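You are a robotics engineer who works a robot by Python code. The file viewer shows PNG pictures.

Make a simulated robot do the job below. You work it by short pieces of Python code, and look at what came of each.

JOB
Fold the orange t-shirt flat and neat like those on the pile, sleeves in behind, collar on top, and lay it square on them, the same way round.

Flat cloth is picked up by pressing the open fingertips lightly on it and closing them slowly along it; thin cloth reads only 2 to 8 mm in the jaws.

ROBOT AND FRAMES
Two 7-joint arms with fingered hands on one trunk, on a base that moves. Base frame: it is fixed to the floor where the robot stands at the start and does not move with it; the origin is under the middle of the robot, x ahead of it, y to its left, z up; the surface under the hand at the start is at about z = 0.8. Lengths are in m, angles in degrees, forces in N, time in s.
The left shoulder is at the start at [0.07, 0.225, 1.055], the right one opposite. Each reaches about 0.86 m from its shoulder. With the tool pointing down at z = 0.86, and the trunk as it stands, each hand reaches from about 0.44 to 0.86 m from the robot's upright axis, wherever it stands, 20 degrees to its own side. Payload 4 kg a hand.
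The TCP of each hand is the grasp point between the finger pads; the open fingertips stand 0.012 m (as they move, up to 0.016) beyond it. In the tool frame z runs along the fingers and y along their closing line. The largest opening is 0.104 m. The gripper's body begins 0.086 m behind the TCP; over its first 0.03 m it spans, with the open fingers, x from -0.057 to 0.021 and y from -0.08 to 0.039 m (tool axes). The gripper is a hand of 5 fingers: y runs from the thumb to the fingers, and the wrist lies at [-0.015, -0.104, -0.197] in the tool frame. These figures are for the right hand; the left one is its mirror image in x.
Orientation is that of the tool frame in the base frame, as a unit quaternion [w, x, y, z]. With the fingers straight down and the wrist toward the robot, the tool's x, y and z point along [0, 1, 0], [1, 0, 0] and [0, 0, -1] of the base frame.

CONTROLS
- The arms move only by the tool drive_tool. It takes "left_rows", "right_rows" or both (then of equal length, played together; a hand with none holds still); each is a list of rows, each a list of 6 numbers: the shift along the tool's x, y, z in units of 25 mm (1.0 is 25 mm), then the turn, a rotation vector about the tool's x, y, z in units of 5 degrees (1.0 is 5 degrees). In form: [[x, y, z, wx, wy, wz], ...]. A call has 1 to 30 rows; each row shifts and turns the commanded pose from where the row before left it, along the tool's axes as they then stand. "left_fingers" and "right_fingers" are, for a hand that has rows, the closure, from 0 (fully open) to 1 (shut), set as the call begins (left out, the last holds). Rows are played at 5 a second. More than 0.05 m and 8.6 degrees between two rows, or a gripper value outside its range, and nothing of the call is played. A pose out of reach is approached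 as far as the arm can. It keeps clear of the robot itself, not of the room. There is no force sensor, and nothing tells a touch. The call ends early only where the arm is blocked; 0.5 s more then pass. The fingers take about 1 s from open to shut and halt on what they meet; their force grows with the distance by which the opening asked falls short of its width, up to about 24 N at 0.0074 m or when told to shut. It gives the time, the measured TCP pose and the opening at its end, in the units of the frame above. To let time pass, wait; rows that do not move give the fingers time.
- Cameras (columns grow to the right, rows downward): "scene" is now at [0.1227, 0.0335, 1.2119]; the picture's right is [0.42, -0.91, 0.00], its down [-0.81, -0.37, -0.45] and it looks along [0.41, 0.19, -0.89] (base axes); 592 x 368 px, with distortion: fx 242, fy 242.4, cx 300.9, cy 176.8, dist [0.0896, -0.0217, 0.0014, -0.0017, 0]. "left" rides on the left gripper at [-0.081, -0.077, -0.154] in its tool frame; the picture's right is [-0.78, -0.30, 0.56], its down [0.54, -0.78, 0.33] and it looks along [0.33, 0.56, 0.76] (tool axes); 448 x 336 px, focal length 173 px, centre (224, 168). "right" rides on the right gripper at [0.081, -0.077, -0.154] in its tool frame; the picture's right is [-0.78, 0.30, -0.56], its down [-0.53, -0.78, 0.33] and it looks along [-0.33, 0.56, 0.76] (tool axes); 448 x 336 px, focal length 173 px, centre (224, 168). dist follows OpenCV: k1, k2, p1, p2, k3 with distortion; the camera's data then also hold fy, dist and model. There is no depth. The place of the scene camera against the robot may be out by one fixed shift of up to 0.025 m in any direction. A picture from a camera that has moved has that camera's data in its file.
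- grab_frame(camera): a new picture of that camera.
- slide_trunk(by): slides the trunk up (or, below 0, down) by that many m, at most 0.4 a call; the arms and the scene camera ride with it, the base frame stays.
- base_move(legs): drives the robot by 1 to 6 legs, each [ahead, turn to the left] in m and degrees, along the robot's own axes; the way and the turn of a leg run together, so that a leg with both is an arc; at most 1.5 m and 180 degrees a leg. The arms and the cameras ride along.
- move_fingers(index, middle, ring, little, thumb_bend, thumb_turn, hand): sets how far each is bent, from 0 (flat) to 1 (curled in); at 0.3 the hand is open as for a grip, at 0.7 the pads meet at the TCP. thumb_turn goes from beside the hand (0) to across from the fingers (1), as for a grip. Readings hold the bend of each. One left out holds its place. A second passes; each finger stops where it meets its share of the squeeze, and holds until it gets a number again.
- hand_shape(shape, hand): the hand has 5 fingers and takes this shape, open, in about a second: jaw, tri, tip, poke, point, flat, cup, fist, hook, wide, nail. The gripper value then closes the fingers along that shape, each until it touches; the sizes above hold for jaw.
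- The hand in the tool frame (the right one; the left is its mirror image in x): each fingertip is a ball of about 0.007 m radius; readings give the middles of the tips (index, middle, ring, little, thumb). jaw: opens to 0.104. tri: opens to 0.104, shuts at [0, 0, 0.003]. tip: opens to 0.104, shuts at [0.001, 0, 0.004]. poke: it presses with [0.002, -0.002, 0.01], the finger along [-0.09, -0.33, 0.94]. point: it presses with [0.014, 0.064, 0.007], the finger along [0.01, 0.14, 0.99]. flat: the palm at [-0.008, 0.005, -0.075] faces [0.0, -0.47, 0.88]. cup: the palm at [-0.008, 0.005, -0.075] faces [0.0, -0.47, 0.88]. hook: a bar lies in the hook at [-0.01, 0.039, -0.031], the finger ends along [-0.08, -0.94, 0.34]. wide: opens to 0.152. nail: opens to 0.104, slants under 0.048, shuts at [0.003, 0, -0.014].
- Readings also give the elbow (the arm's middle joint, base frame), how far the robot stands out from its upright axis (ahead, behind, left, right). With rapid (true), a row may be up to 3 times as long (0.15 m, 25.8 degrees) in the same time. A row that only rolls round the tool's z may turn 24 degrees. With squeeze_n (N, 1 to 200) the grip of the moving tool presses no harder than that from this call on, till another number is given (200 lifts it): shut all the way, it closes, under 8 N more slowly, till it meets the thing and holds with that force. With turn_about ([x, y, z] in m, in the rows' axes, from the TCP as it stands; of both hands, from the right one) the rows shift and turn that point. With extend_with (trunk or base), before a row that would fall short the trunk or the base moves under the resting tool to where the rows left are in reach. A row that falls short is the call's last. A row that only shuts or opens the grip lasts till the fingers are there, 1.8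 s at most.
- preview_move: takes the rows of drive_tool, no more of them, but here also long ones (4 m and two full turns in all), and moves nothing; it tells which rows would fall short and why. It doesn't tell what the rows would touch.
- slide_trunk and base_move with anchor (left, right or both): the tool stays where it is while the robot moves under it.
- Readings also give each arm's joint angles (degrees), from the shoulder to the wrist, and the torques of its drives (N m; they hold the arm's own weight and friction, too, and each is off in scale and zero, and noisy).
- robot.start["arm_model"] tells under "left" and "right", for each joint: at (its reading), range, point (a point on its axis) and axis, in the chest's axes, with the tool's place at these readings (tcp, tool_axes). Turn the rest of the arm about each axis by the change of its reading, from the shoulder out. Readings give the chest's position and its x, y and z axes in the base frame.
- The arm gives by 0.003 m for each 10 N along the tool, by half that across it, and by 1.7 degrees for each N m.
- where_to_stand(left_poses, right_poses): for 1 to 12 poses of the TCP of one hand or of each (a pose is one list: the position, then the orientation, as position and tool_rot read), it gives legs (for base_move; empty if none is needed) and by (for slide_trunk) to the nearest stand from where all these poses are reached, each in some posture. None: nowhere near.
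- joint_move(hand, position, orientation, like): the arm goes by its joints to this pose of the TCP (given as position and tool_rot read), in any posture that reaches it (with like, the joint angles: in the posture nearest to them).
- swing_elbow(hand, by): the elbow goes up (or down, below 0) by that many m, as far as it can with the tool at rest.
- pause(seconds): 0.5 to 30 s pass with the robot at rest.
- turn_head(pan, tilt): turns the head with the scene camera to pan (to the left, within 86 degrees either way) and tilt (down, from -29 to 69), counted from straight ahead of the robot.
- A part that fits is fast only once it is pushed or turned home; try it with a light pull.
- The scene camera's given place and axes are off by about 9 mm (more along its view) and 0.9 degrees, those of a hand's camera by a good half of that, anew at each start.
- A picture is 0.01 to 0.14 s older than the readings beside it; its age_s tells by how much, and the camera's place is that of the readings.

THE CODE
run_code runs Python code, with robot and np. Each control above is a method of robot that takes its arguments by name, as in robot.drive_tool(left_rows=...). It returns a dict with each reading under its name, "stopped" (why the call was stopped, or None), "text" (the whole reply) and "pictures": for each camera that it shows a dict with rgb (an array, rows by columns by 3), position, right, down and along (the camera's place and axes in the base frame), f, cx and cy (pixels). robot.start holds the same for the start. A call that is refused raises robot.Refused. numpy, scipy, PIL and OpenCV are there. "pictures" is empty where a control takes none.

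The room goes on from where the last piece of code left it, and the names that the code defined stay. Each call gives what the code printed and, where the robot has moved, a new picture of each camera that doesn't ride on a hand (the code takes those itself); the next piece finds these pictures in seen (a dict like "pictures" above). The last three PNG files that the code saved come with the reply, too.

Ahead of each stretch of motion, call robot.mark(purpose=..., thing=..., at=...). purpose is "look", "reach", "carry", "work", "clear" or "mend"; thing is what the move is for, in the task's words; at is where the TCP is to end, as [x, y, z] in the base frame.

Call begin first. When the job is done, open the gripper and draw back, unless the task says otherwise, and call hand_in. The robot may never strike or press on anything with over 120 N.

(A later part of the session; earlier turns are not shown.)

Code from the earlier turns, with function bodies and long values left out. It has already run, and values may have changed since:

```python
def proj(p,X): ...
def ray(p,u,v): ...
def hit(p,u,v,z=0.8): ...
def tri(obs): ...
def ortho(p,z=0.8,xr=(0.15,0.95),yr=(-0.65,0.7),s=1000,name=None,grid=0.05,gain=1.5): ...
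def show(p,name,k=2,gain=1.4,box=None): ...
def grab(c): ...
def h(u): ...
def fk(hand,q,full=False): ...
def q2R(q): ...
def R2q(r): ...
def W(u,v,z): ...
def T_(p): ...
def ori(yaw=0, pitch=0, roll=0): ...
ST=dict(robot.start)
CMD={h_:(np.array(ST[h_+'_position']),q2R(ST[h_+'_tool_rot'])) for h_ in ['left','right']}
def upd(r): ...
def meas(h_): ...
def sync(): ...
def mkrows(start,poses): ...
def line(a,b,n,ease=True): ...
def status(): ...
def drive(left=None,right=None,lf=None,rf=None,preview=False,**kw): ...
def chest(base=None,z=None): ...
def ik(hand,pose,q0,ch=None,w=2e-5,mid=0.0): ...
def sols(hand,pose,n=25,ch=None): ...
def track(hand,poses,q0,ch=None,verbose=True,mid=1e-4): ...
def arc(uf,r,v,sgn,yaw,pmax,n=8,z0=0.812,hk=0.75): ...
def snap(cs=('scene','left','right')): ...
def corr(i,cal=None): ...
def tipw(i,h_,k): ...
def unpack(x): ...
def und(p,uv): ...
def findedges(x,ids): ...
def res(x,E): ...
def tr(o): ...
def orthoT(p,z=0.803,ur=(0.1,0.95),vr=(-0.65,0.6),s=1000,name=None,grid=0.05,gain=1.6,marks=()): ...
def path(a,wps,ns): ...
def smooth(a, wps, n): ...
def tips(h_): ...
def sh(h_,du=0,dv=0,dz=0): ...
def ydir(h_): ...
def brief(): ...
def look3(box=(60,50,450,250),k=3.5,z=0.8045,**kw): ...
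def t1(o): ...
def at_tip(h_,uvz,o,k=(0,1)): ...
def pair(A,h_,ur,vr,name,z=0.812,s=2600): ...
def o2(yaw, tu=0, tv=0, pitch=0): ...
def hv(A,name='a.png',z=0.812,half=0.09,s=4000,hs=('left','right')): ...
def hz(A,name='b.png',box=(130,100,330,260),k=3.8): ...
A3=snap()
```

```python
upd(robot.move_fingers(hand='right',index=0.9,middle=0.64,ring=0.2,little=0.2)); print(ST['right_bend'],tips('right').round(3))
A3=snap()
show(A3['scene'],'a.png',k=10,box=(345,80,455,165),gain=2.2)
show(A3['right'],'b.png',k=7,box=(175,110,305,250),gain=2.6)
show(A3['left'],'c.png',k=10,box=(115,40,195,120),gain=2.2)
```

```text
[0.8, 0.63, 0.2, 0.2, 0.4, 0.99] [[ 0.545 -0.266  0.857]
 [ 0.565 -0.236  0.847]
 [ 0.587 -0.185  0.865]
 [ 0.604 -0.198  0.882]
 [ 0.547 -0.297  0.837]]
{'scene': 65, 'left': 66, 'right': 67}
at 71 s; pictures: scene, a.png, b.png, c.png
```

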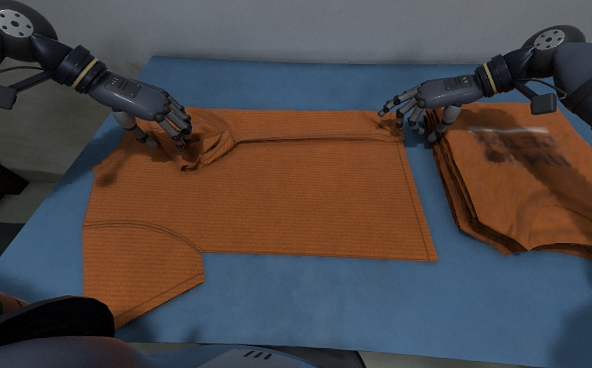

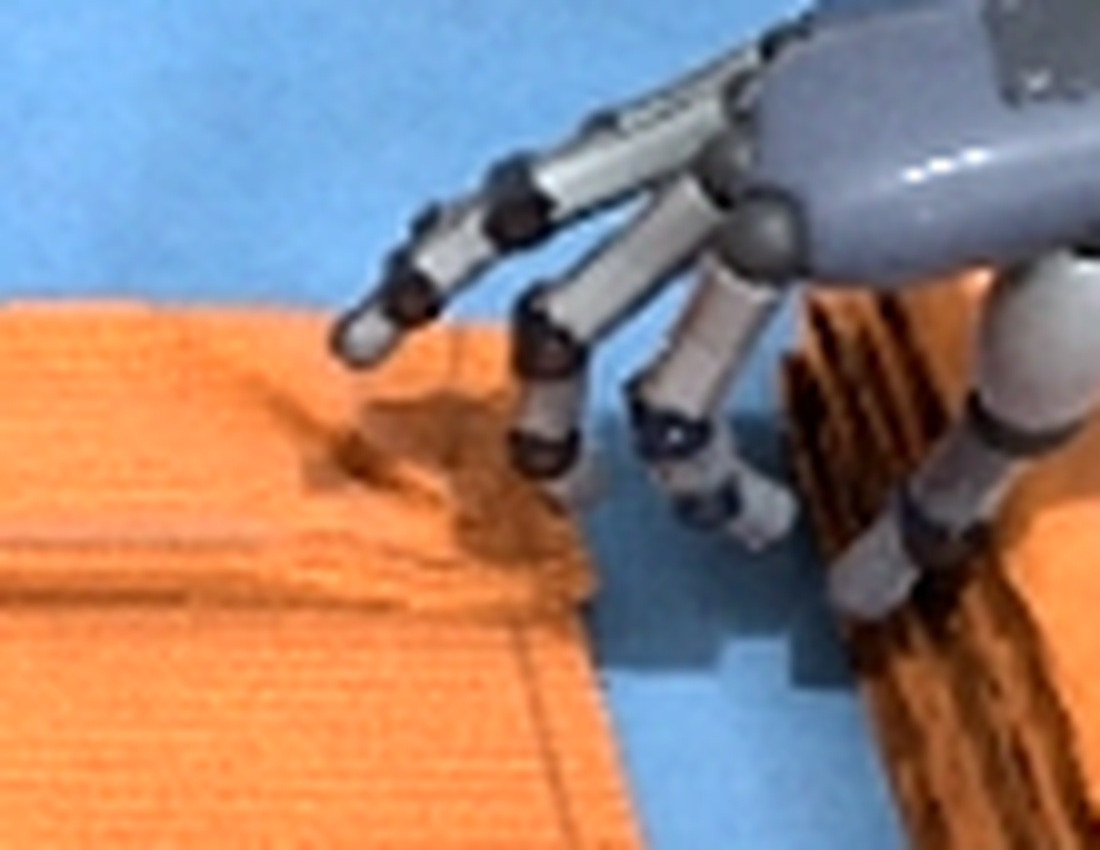

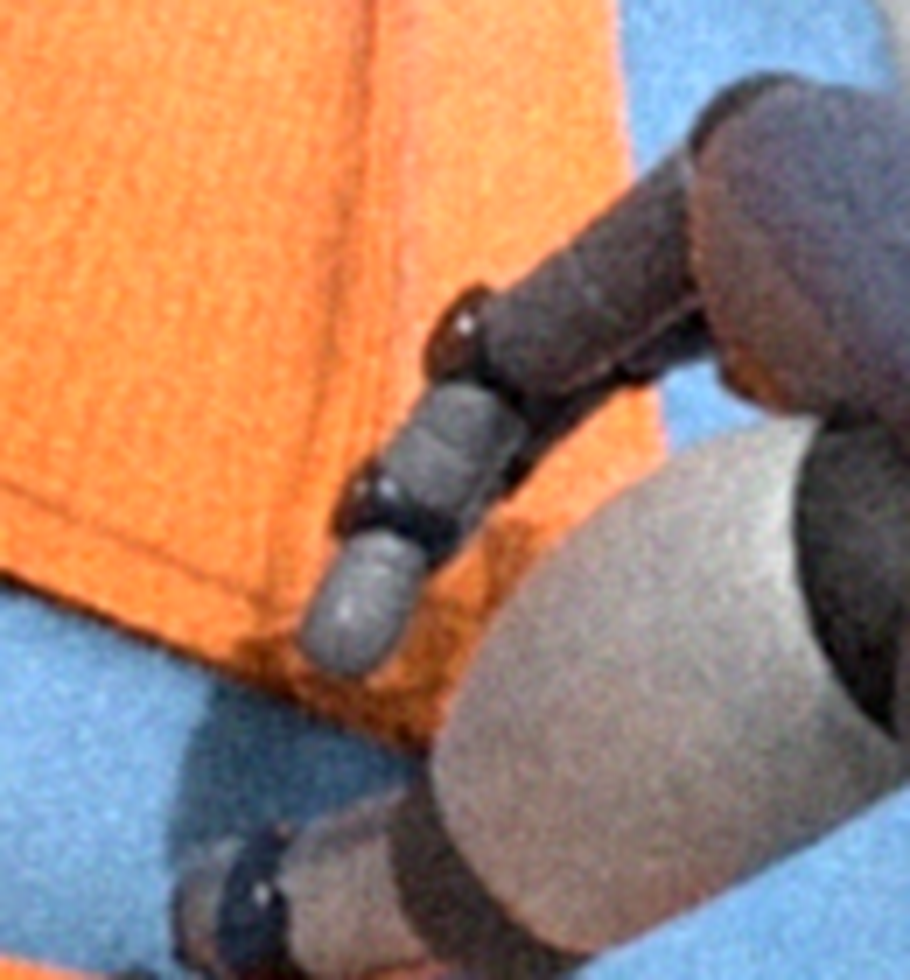

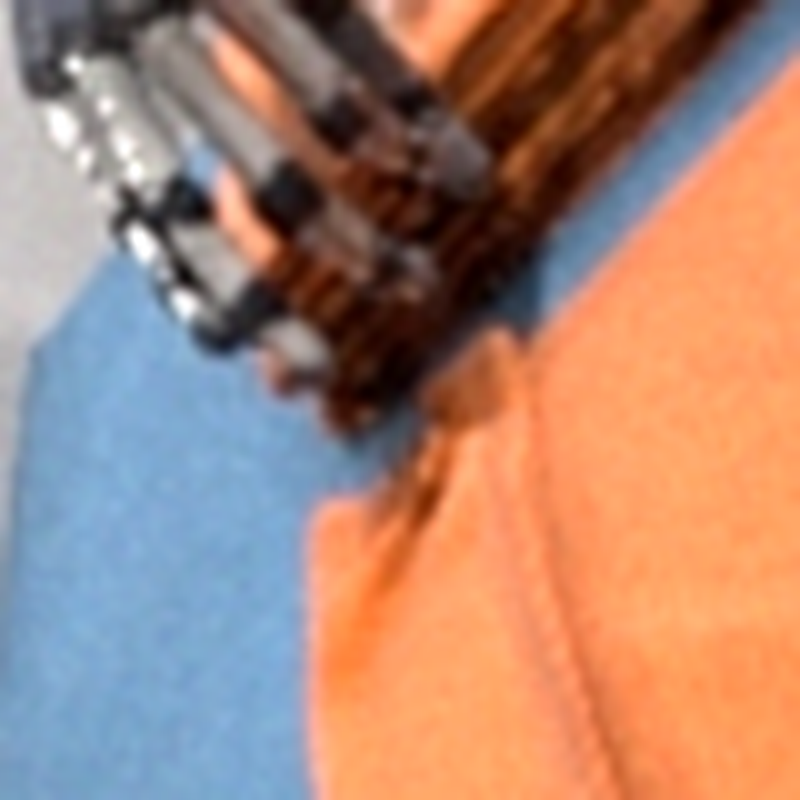

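```python
robot.mark(purpose='mend',thing='turned-back corner of the far cuff',at=W(0.53,0.27,0.90).tolist())
pl=line(CMD['left'],(W(0.53,0.29,0.905),o2(-50,0)),8); pr=smooth(CMD['right'],[(W(0.54,-0.245,0.90),o2(84,0,0,5)),(W(0.53,-0.235,0.92),o2(84,0))],8)
drive(left=pl,right=pr,rf=0.62,lf=0.62); brief()
A3=snap()
pair(A3,'left',(0.38,0.69),(0.11,0.41),'a.png'); 
show(A3['scene'],'b.png',k=4,box=(80,80,450,220),gain=1.9)
show(A3['right'],'c.png',k=3,gain=1.9)
```

```text
left err [0.5 0.7 0.1] gap 0.0394 tips z [0.9009 0.9011 0.9054 0.9165 0.9018] y [ 0.0269  0.027   0.0273  0.0292 -0.0272] tq [5.83, 0.57, 7.12, -2.05]
right err [-0.8 -0.1 -0.9] gap 0.0389 tips z [0.9156 0.9148 0.9194 0.9313 0.9156] y [ 0.0274  0.0267  0.0284  0.0296 -0.0267] tq [18.13, -0.27, 6.16, -0.78]
{'scene': 68, 'left': 69, 'right': 70}
at 73 s; pictures: scene, a.png, b.png, c.png
```

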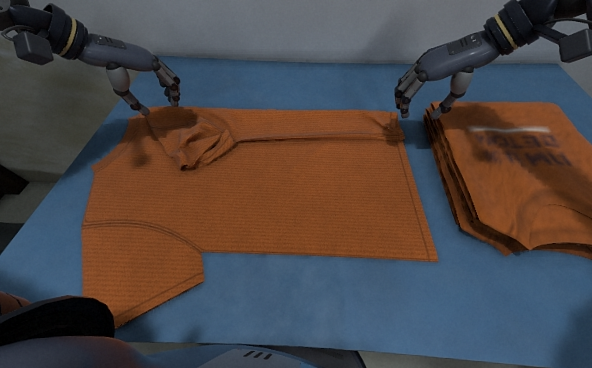

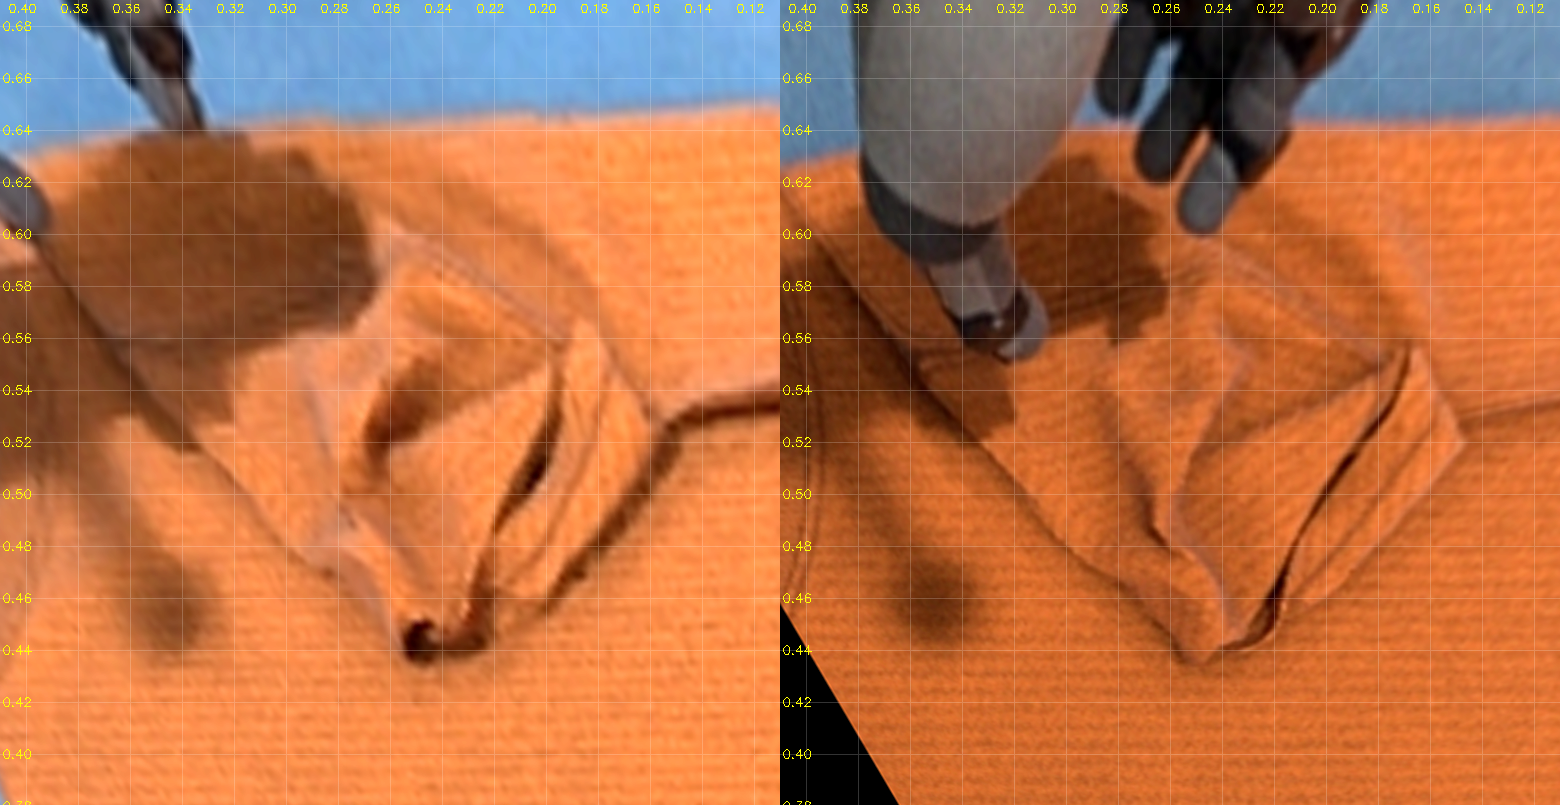

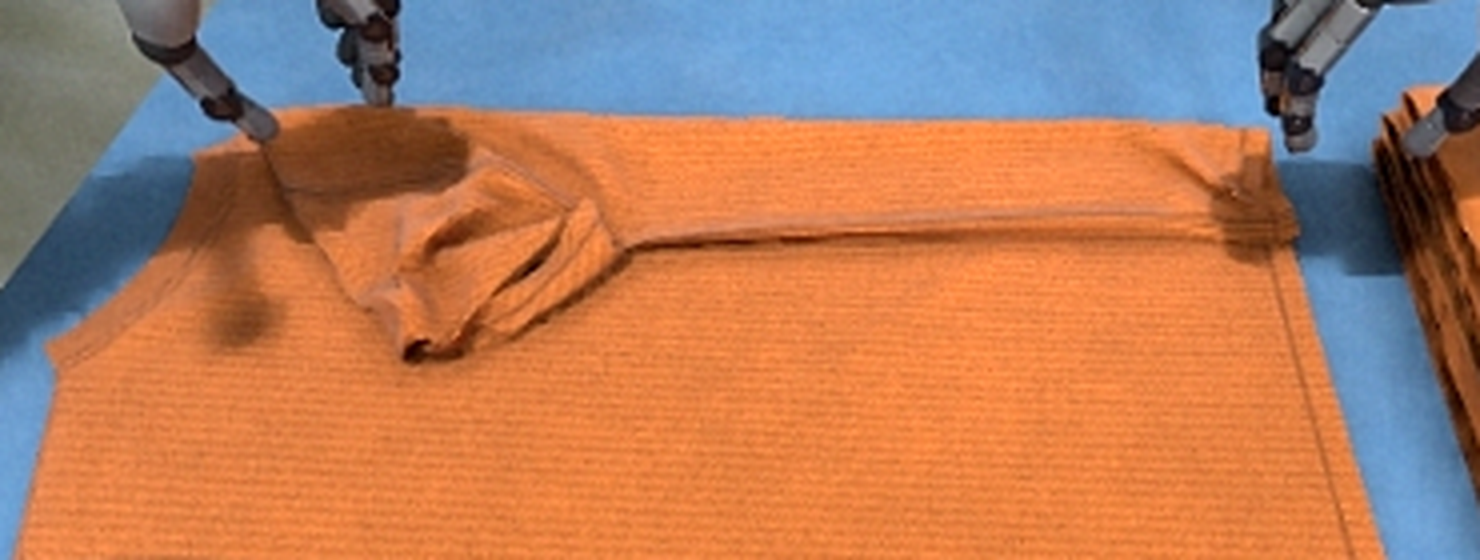

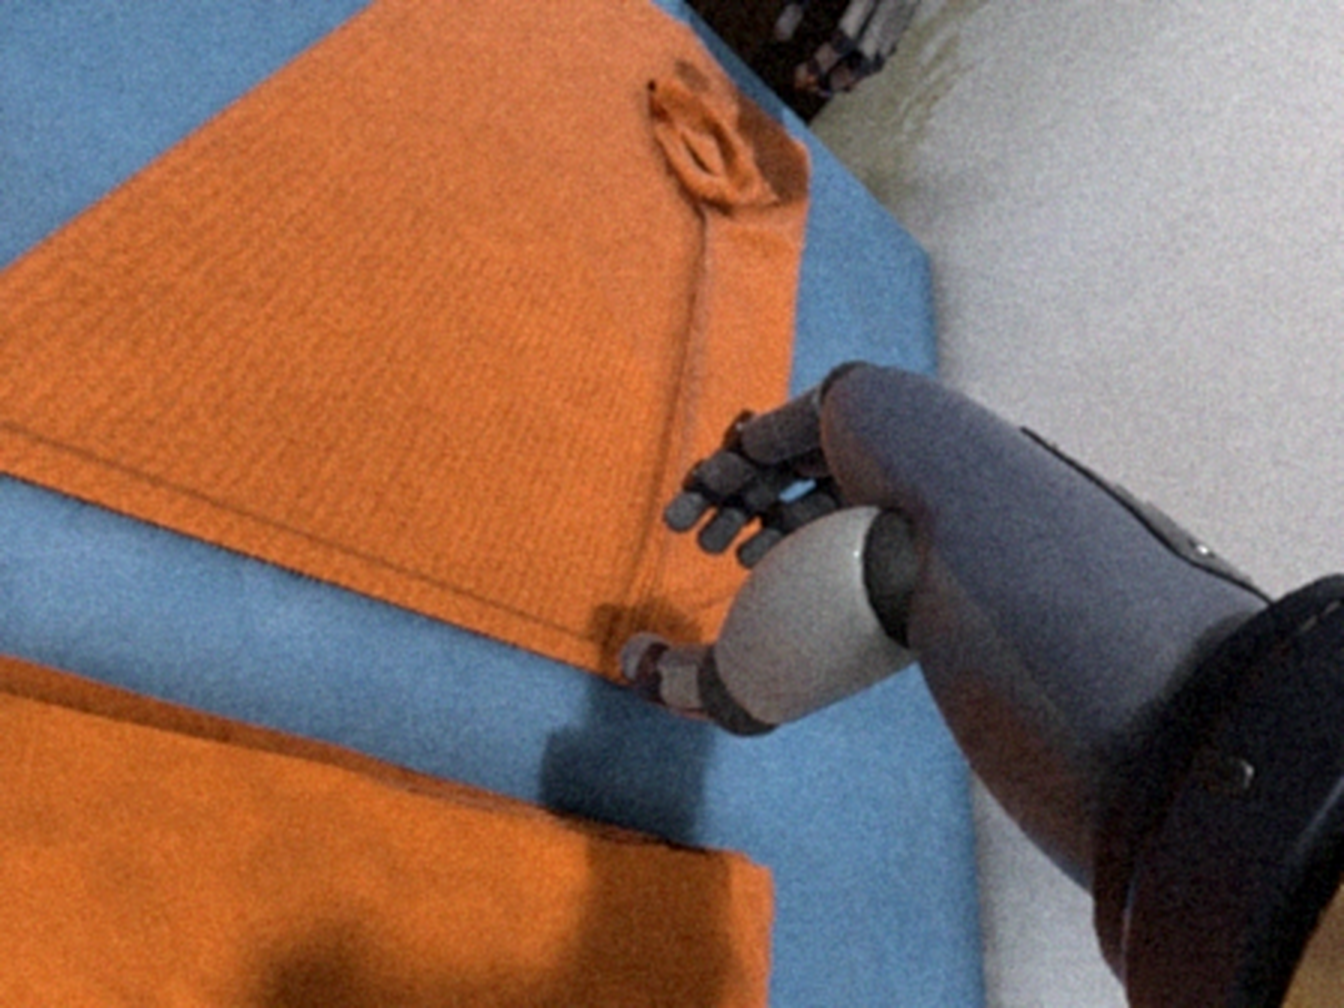

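```python
def from_ortho(i,u,v,z=0.812): return (i,*proj(corr(i),W(u,v,z)))
print('B',t1([from_ortho(68,0.568,0.186),from_ortho(69,0.557,0.167),(70,760/3,185/3)]))
print('A',t1([from_ortho(68,0.437,0.251),from_ortho(69,0.436,0.249)]))
print('A top',t1([from_ortho(68,0.452,0.247),from_ortho(69,0.44,0.238)]))
print('P',t1([from_ortho(68,0.525,0.155),from_ortho(69,0.522,0.147)]))
print('bulge',t1([from_ortho(68,0.52,0.268),from_ortho(69,0.505,0.255)]))
robot.mark(purpose='mend',thing='both corners of the far cuff',at=W(0.445,0.25,0.82).tolist())
upd(robot.hand_shape(shape='tip',hand='left')); upd(robot.hand_shape(shape='tip',hand='right'))
print(ST['left_fingertips'],ST['left_bend'],ST['left_finger_gap']); print(ST['right_fingertips'],ST['right_bend'])
```

```text
B (array([0.5498, 0.1784, 0.84  ]), array([0.0079, 0.0074, 0.0143]))
A (array([0.4357, 0.2495, 0.8141]), array([0.0002, 0.0002]))
A top (array([0.4406, 0.2398, 0.8248]), array([0.0021, 0.0021]))
P (array([0.5186, 0.1518, 0.8195]), array([0.0003, 0.0003]))
bulge (array([0.5013, 0.2566, 0.8296]), array([0.0026, 0.0026]))
[[-0.0002, 0.058, 0.0018], [0.0088, -0.0034, -0.0468], [0.0251, -0.0072, -0.0556], [0.0361, -0.0083, -0.0613], [0.0002, -0.0597, 0.0015]] [0.31, 0.93, 0.95, 0.96, 0.3, 0.97] 0.0985
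[[0.0001, 0.056, 0.0027], [-0.0088, -0.0036, -0.0449], [-0.0251, -0.0077, -0.0501], [-0.0353, -0.0083, -0.0571], [-0.0002, -0.0587, 0.0021]] [0.31, 0.91, 0.92, 0.93, 0.3, 0.98]
at 75 s; pictures: scene
```

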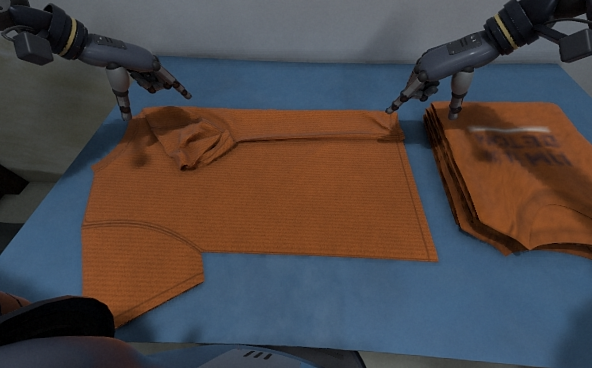

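```python
print('B',t1([from_ortho(68,0.568,0.186),from_ortho(69,0.557,0.167)]))
gL=(W(0.455,0.29,0.875),o2(-88,0)); gR=(W(0.525,0.16,0.875),o2(55,0))
pl=line(CMD['left'],gL,14); pr=smooth(CMD['right'],[(W(0.52,0.0,0.92),o2(70,0)),gR],14)
r=drive(left=pl,right=pr,preview=True)
if 'short' not in r['text']:
    robot.mark(purpose='mend',thing='both corners of the far cuff',at=gR[0].tolist())
    drive(left=pl,right=pr,lf=0.66,rf=0.6); status()
    A3=snap()
    show(A3['left'],'a.png',k=5,box=(140,90,340,290),gain=2.3)
    show(A3['right'],'b.png',k=5,box=(110,70,310,270),gain=2.5)
    show(A3['scene'],'c.png',k=8,box=(130,85,280,190),gain=2.1)
```

```text
B (array([0.5474, 0.1766, 0.8312]), array([0.0009, 0.0009]))
every row is in reach
left fingertips at the last pose, as now bent (base frame): [[0.403, 0.317, 0.873], [0.397, 0.38, 0.922], [0.412, 0.386, 0.93], [0.423, 0.39, 0.936], [0.376, 0.432, 0.874]]
right fingertips at the last pose, as now bent (base frame): [[0.505, 0.311, 0.872], [0.489, 0.252, 0.919], [0.502, 0.242, 0.925], [0.512, 0.237, 0.932], [0.459, 0.205, 0.873]]
left uvz [0.4553 0.2905 0.8747] err mm [ 0.3  0.5 -0.3] rot err 0.34 gap 0.0353 bend [0.56, 0.93, 0.95, 0.96, 0.56, 1.0]
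    q [81.8, 91.7, -78.8, 109.7, 123.6, -74.3, -62.4] tq [5.05, 1.46, 6.61, -2.2, 0.74, 0.31, 0.01]
right uvz [0.5241 0.1603 0.8748] err mm [-0.9  0.3 -0.2] rot err 0.26 gap 0.0405 bend [0.54, 0.93, 0.95, 0.96, 0.54, 1.0]
    q [94.2, -10.5, -91.8, 71.3, 83.5, -53.6, 19.1] tq [18.09, 1.58, 5.94, -1.06, -0.22, 0.68, 0.1]
clock 78.6 stopped None base [0.0016, -0.0025, 0.1] chest z 1.0546
{'scene': 71, 'left': 72, 'right': 73}
at 79 s; pictures: scene, a.png, b.png, c.png
```

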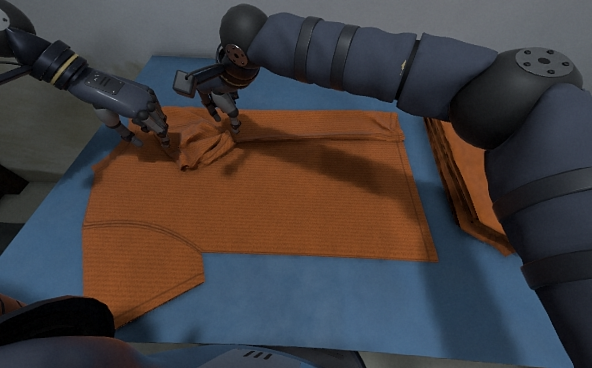

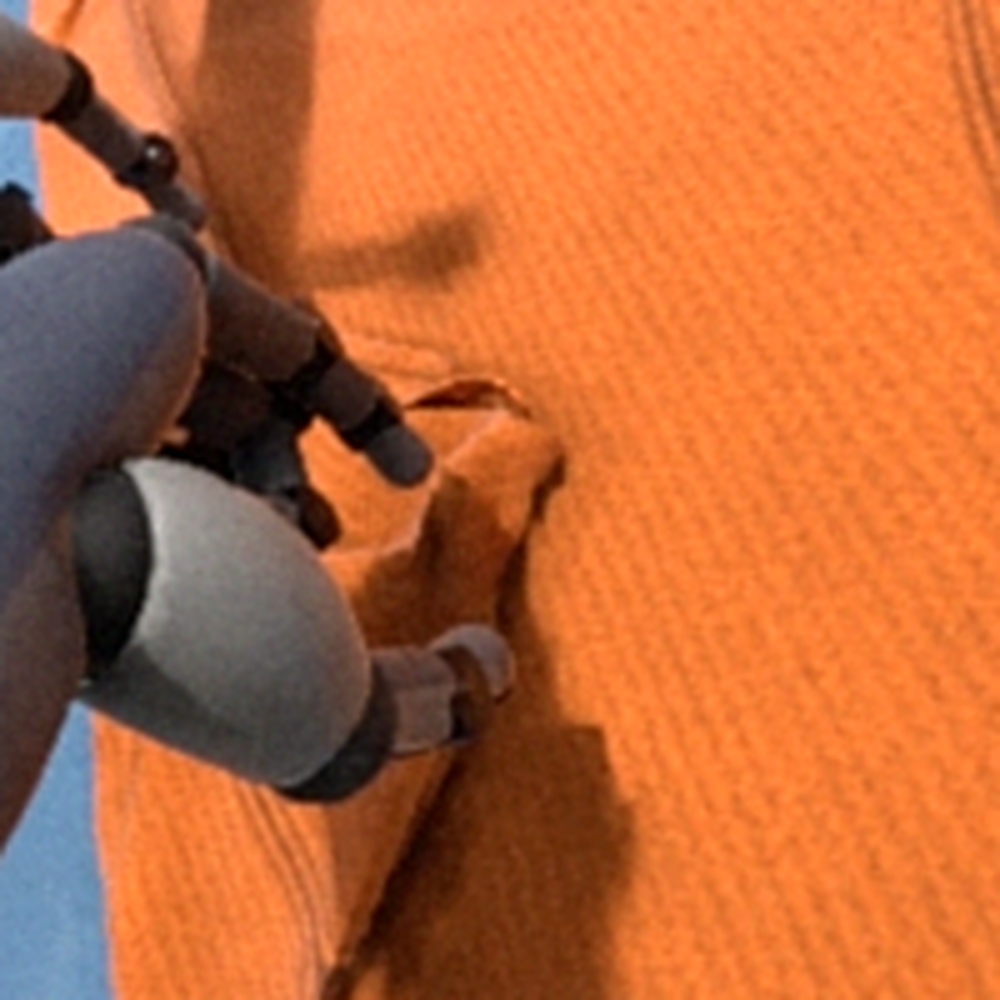

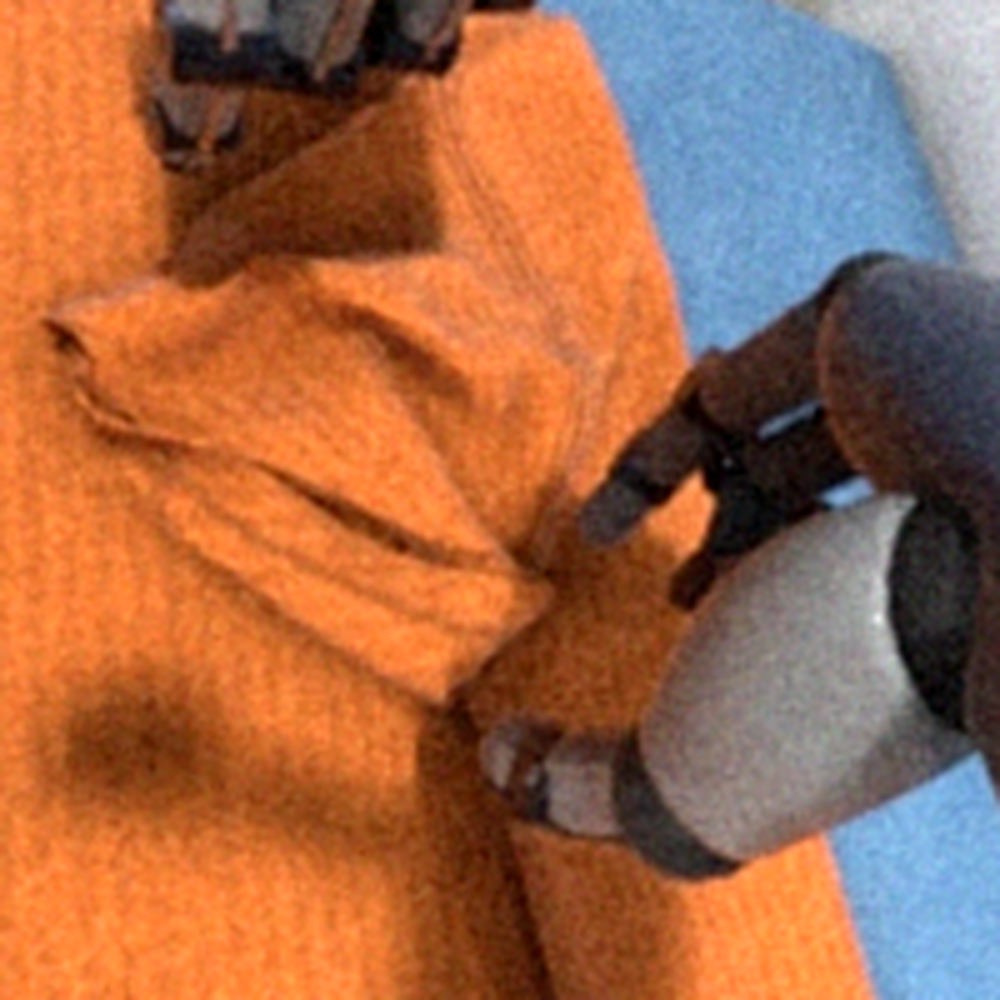

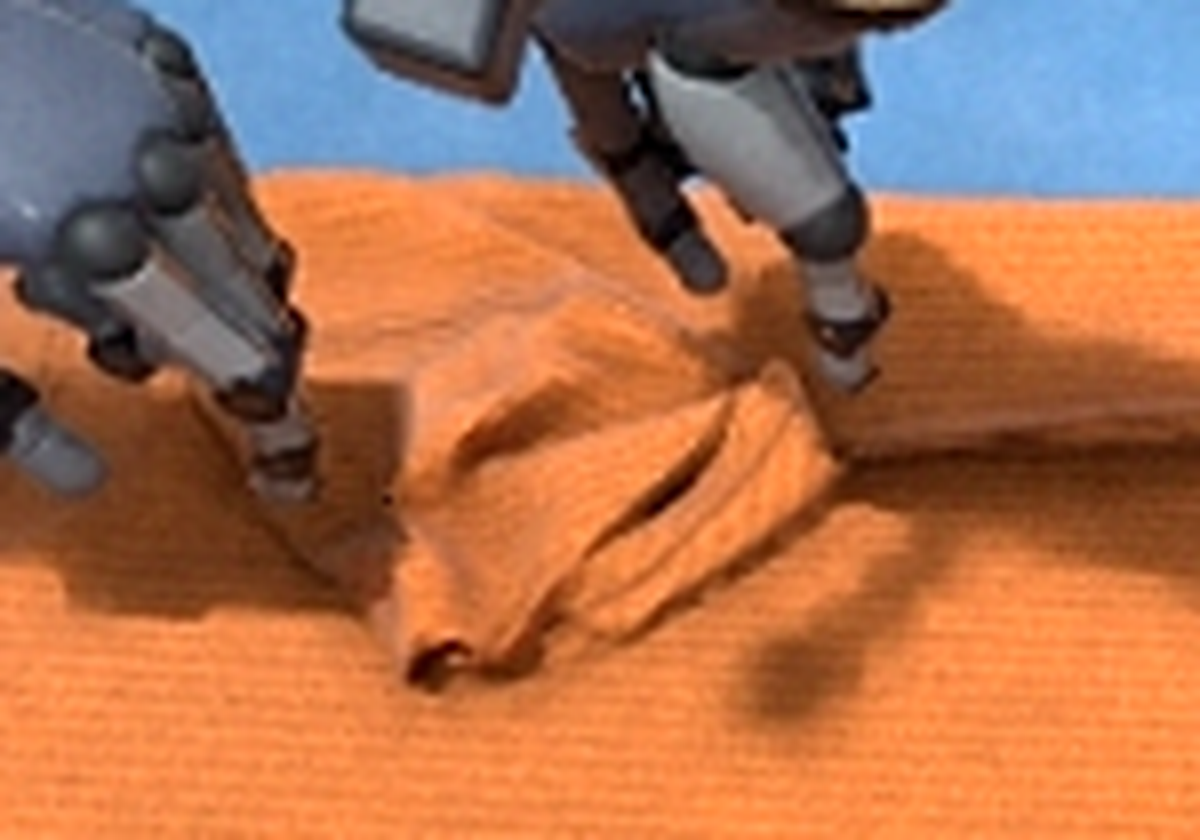

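```python
gR=(W(0.533,0.177,0.8245),o2(80,0))
pr=smooth(CMD['right'],[(W(0.533,0.175,0.85),o2(77,0)),gR],7)
r=drive(right=pr,preview=True)
if 'short' not in r['text']:
    robot.mark(purpose='mend',thing='lower corner of the far cuff',at=gR[0].tolist())
    drive(right=pr); brief()
    drive(right=[CMD['right']]*3,rf=1.0,squeeze_n=7); brief(); print(ST['clock'],ST['right_fingertips'])
    A3=snap()
    show(A3['right'],'b.png',k=5,box=(110,70,310,270),gain=2.5)
    show(A3['scene'],'c.png',k=8,box=(130,85,280,190),gain=2.1)
```

```text
every row is in reach
right fingertips at the last pose, as now bent (base frame): [[0.486, 0.306, 0.82], [0.496, 0.274, 0.871], [0.512, 0.271, 0.879], [0.523, 0.27, 0.886], [0.488, 0.249, 0.821]]
left err [ 0.4  0.5 -0.3] gap 0.0353 tips z [0.8705 0.9233 0.9302 0.9366 0.8726] y [ 0.0247 -0.0045 -0.0072 -0.0075 -0.0259] tq [4.86, 1.73, 6.64, -2.02]
right err [-1.1  0.2 -0.4] gap 0.0405 tips z [0.8198 0.8707 0.8796 0.8861 0.8214] y [ 0.0283 -0.0039 -0.007  -0.0078 -0.0287] tq [17.8, -0.97, 4.85, 0.89]
left err [ 0.3  0.5 -0.3] gap 0.0353 tips z [0.8706 0.9232 0.9302 0.9366 0.8725] y [ 0.0247 -0.0045 -0.0072 -0.0075 -0.0259] tq [4.77, 1.7, 6.46, -2.06]
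right err [-1.1  0.1 -0.1] gap 0.0119 tips z [0.8203 0.871  0.8799 0.8864 0.8212] y [ 0.0131 -0.0039 -0.007  -0.0078 -0.0158] tq [17.83, -0.91, 5.22, 0.73]
81.4 [[0.0012, 0.0131, 0.0041], [-0.0089, -0.0039, -0.0466], [-0.0256, -0.007, -0.0555], [-0.0353, -0.0078, -0.0621], [0.0005, -0.0158, 0.0032]]
{'scene': 74, 'left': 75, 'right': 76}
at 82 s; pictures: scene, b.png, c.png
```

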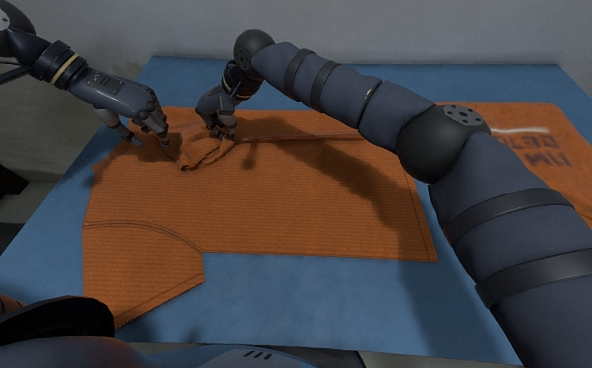

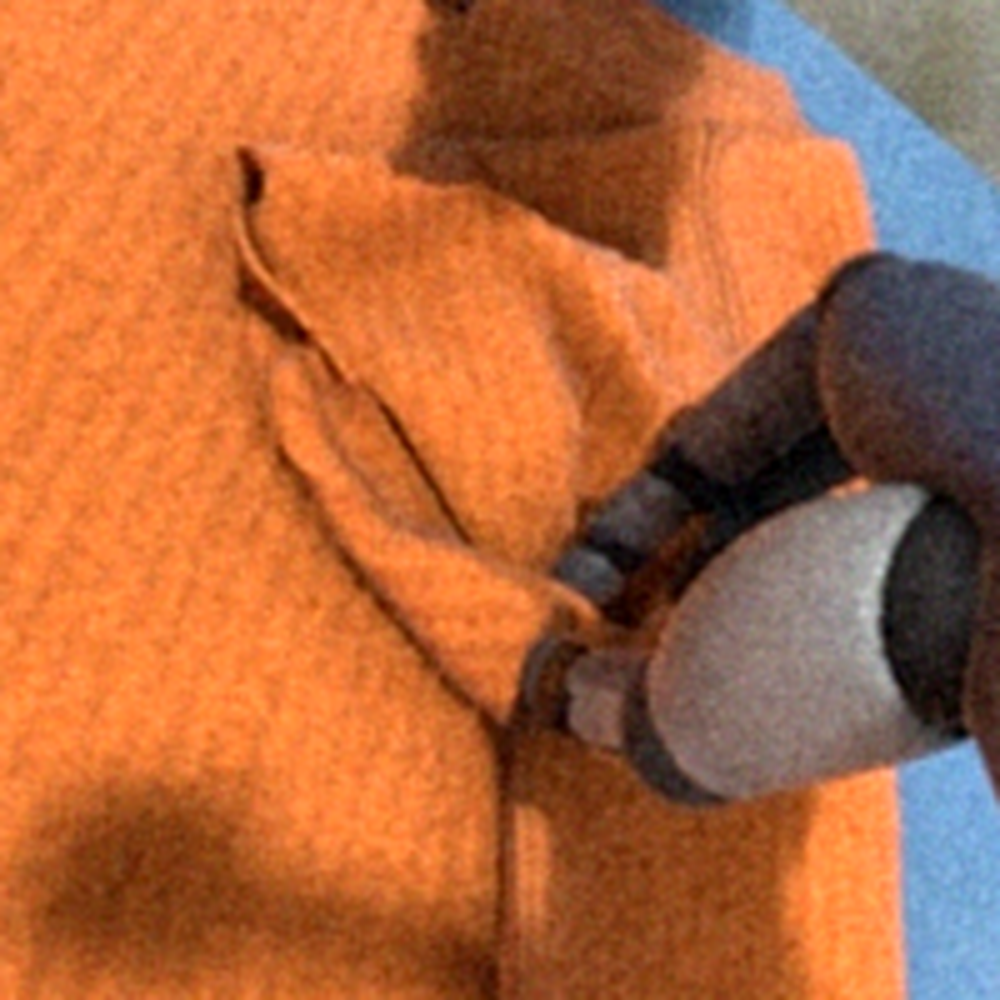

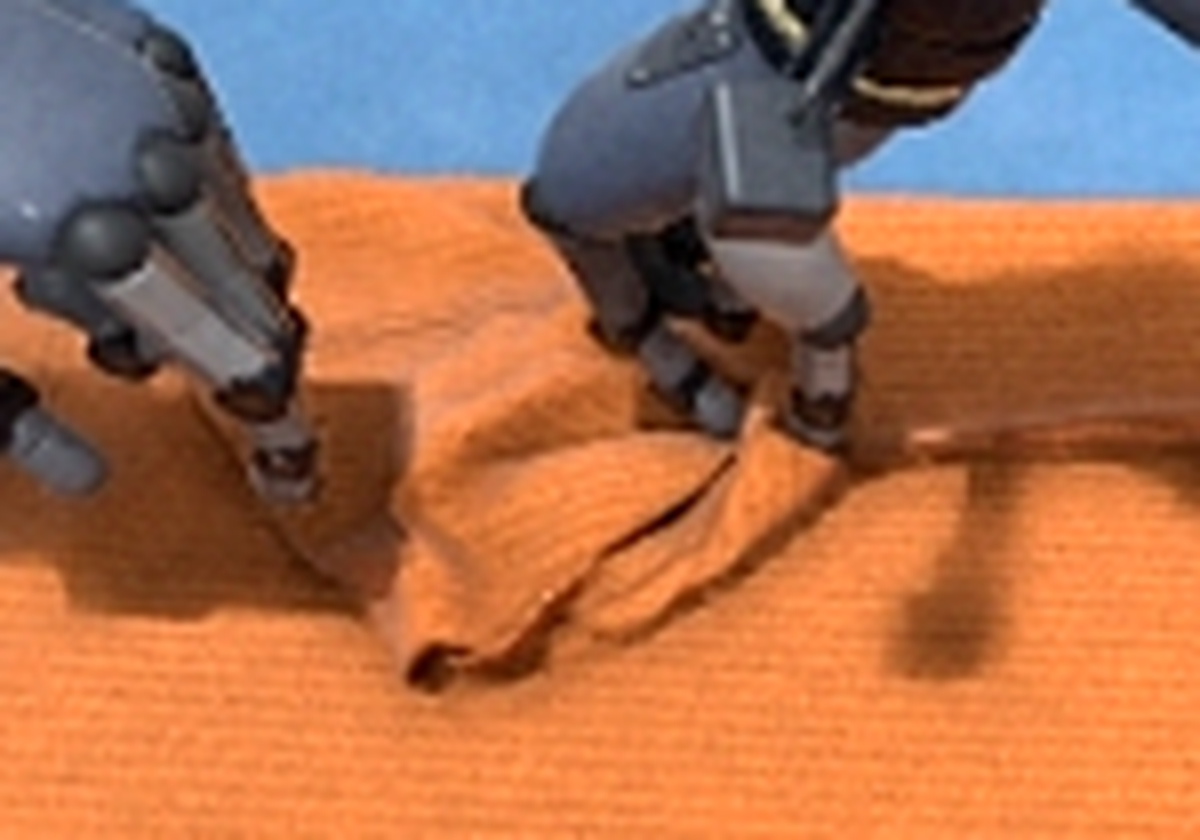

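```python
drive(right=[CMD['right']]*2,rf=1.0,squeeze_n=10); print(ST['right_finger_gap'],ST['right_fingertips'])
pr=smooth(CMD['right'],[(W(0.522,0.170,0.843),o2(80,12)),(W(0.503,0.160,0.840),o2(80,28)),(W(0.494,0.156,0.826),o2(80,36))],10)
r=drive(right=pr,preview=True)
if 'short' not in r['text']:
    robot.mark(purpose='mend',thing='turn the cuff corner out flat',at=pr[-1][0].tolist())
    drive(right=pr); brief()
    A3=snap()
    show(A3['left'],'a.png',k=5,box=(140,70,340,270),gain=2.3)
    show(A3['right'],'b.png',k=5,box=(110,70,310,270),gain=2.5)
    show(A3['scene'],'c.png',k=8,box=(130,85,280,190),gain=2.1)
```

```text
0.0 [[0.0024, 0.0034, 0.0037], [-0.0086, -0.0029, -0.0544], [-0.0246, -0.0063, -0.0628], [-0.0363, -0.0065, -0.0684], [-0.0039, -0.0075, 0.0035]]
every row is in reach
right fingertips at the last pose, as now bent (base frame): [[0.453, 0.253, 0.822], [0.428, 0.24, 0.876], [0.436, 0.235, 0.89], [0.443, 0.234, 0.902], [0.459, 0.243, 0.824]]
left err [ 0.3  0.4 -0.3] gap 0.0353 tips z [0.8706 0.9232 0.9302 0.9366 0.8725] y [ 0.0247 -0.0045 -0.0072 -0.0075 -0.0259] tq [4.67, 1.57, 6.4, -2.21]
right err [-1.   0.4  0.1] gap 0.0 tips z [0.8221 0.8774 0.893  0.9049 0.8248] y [ 0.0043 -0.003  -0.0034 -0.0045 -0.0075] tq [15.6, -1.28, 6.36, 1.06]
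{'scene': 77, 'left': 78, 'right': 79}
at 86 s; pictures: scene, a.png, b.png, c.png
```

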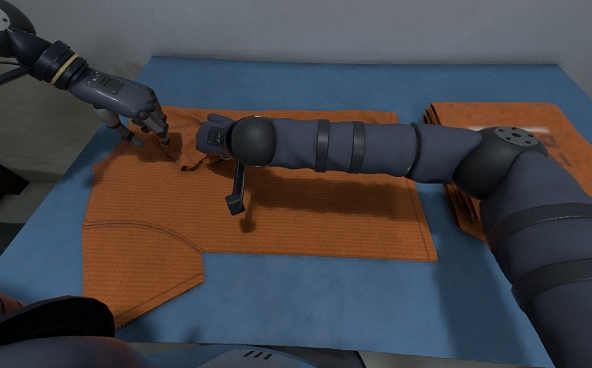

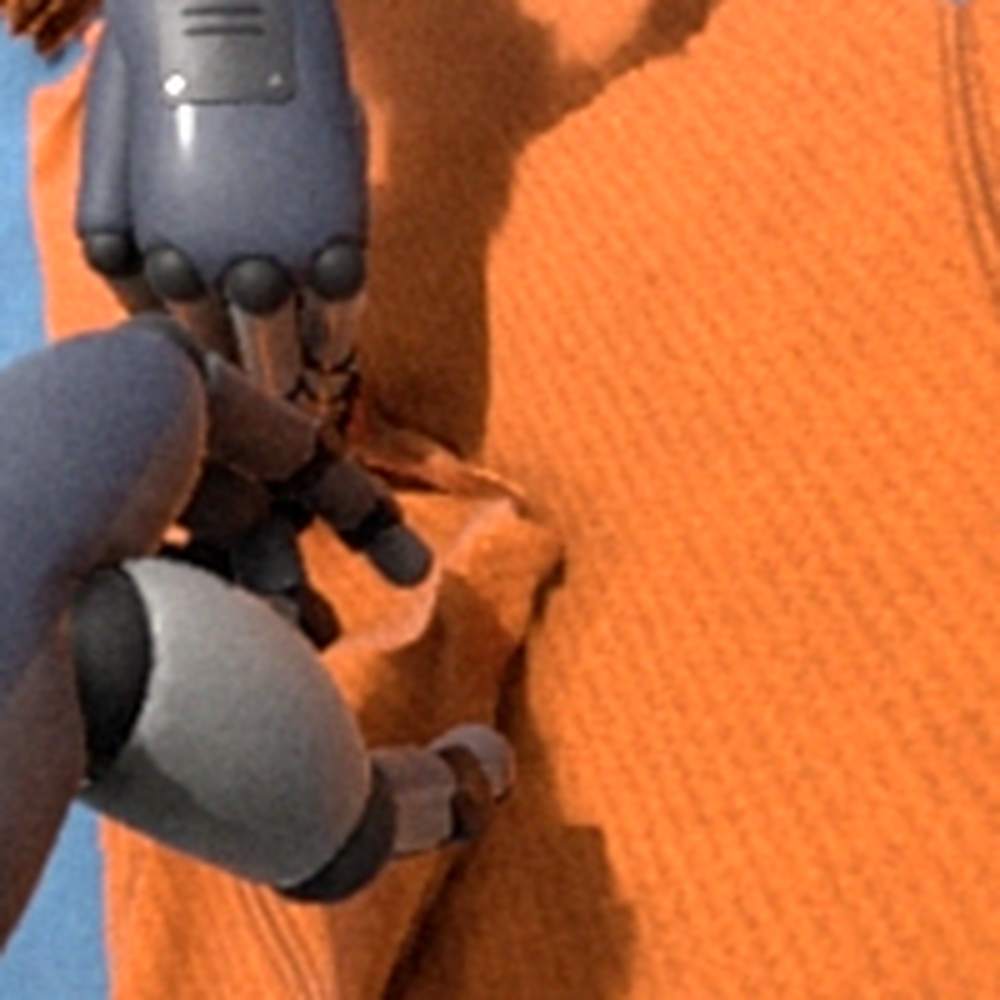

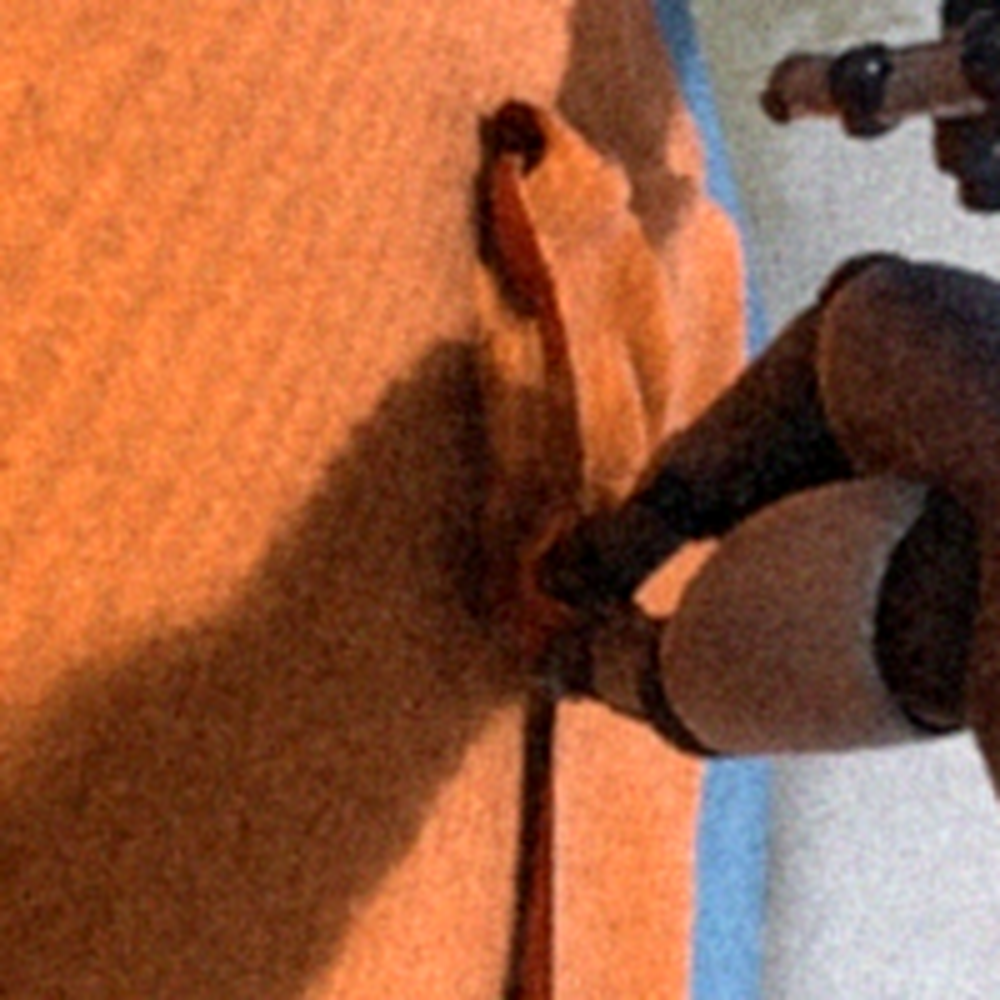

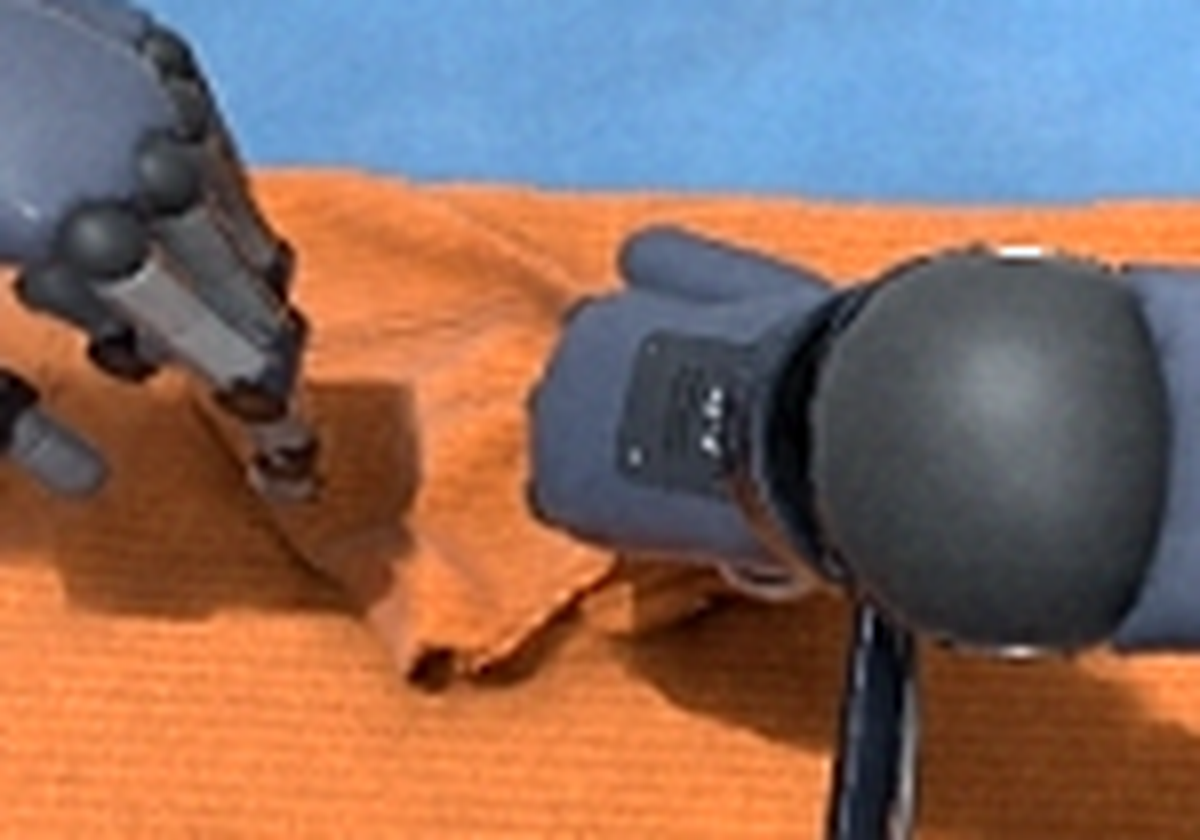

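```python
robot.mark(purpose='clear',thing='far cuff',at=W(0.47,0.06,0.90).tolist())
pr=[CMD['right']]*2+smooth(CMD['right'],[(W(0.478,0.15,0.845),o2(80,30)),(W(0.47,0.12,0.885),o2(80,12)),(W(0.47,0.06,0.90),o2(82,0))],9)
drive(right=pr,rf=0.66); brief()
A3=snap()
show(A3['left'],'a.png',k=5,box=(140,70,340,270),gain=2.3)
pair(A3,'right',(0.38,0.69),(0.11,0.41),'b.png')
show(A3['scene'],'c.png',k=8,box=(130,85,280,190),gain=2.1)
```

```text
left err [ 0.2  0.3 -0.2] gap 0.0353 tips z [0.8706 0.9234 0.9303 0.9367 0.8727] y [ 0.0247 -0.0045 -0.0072 -0.0075 -0.0259] tq [4.48, 1.97, 6.55, -2.07]
right err [-1.4 -0.7 -0.3] gap 0.0353 tips z [0.8954 0.9467 0.9549 0.9617 0.8964] y [ 0.0251 -0.0037 -0.0074 -0.0085 -0.0264] tq [16.95, -0.45, 6.88, -0.07]
{'scene': 80, 'left': 81, 'right': 82}
at 89 s; pictures: scene, a.png, b.png, c.png
```

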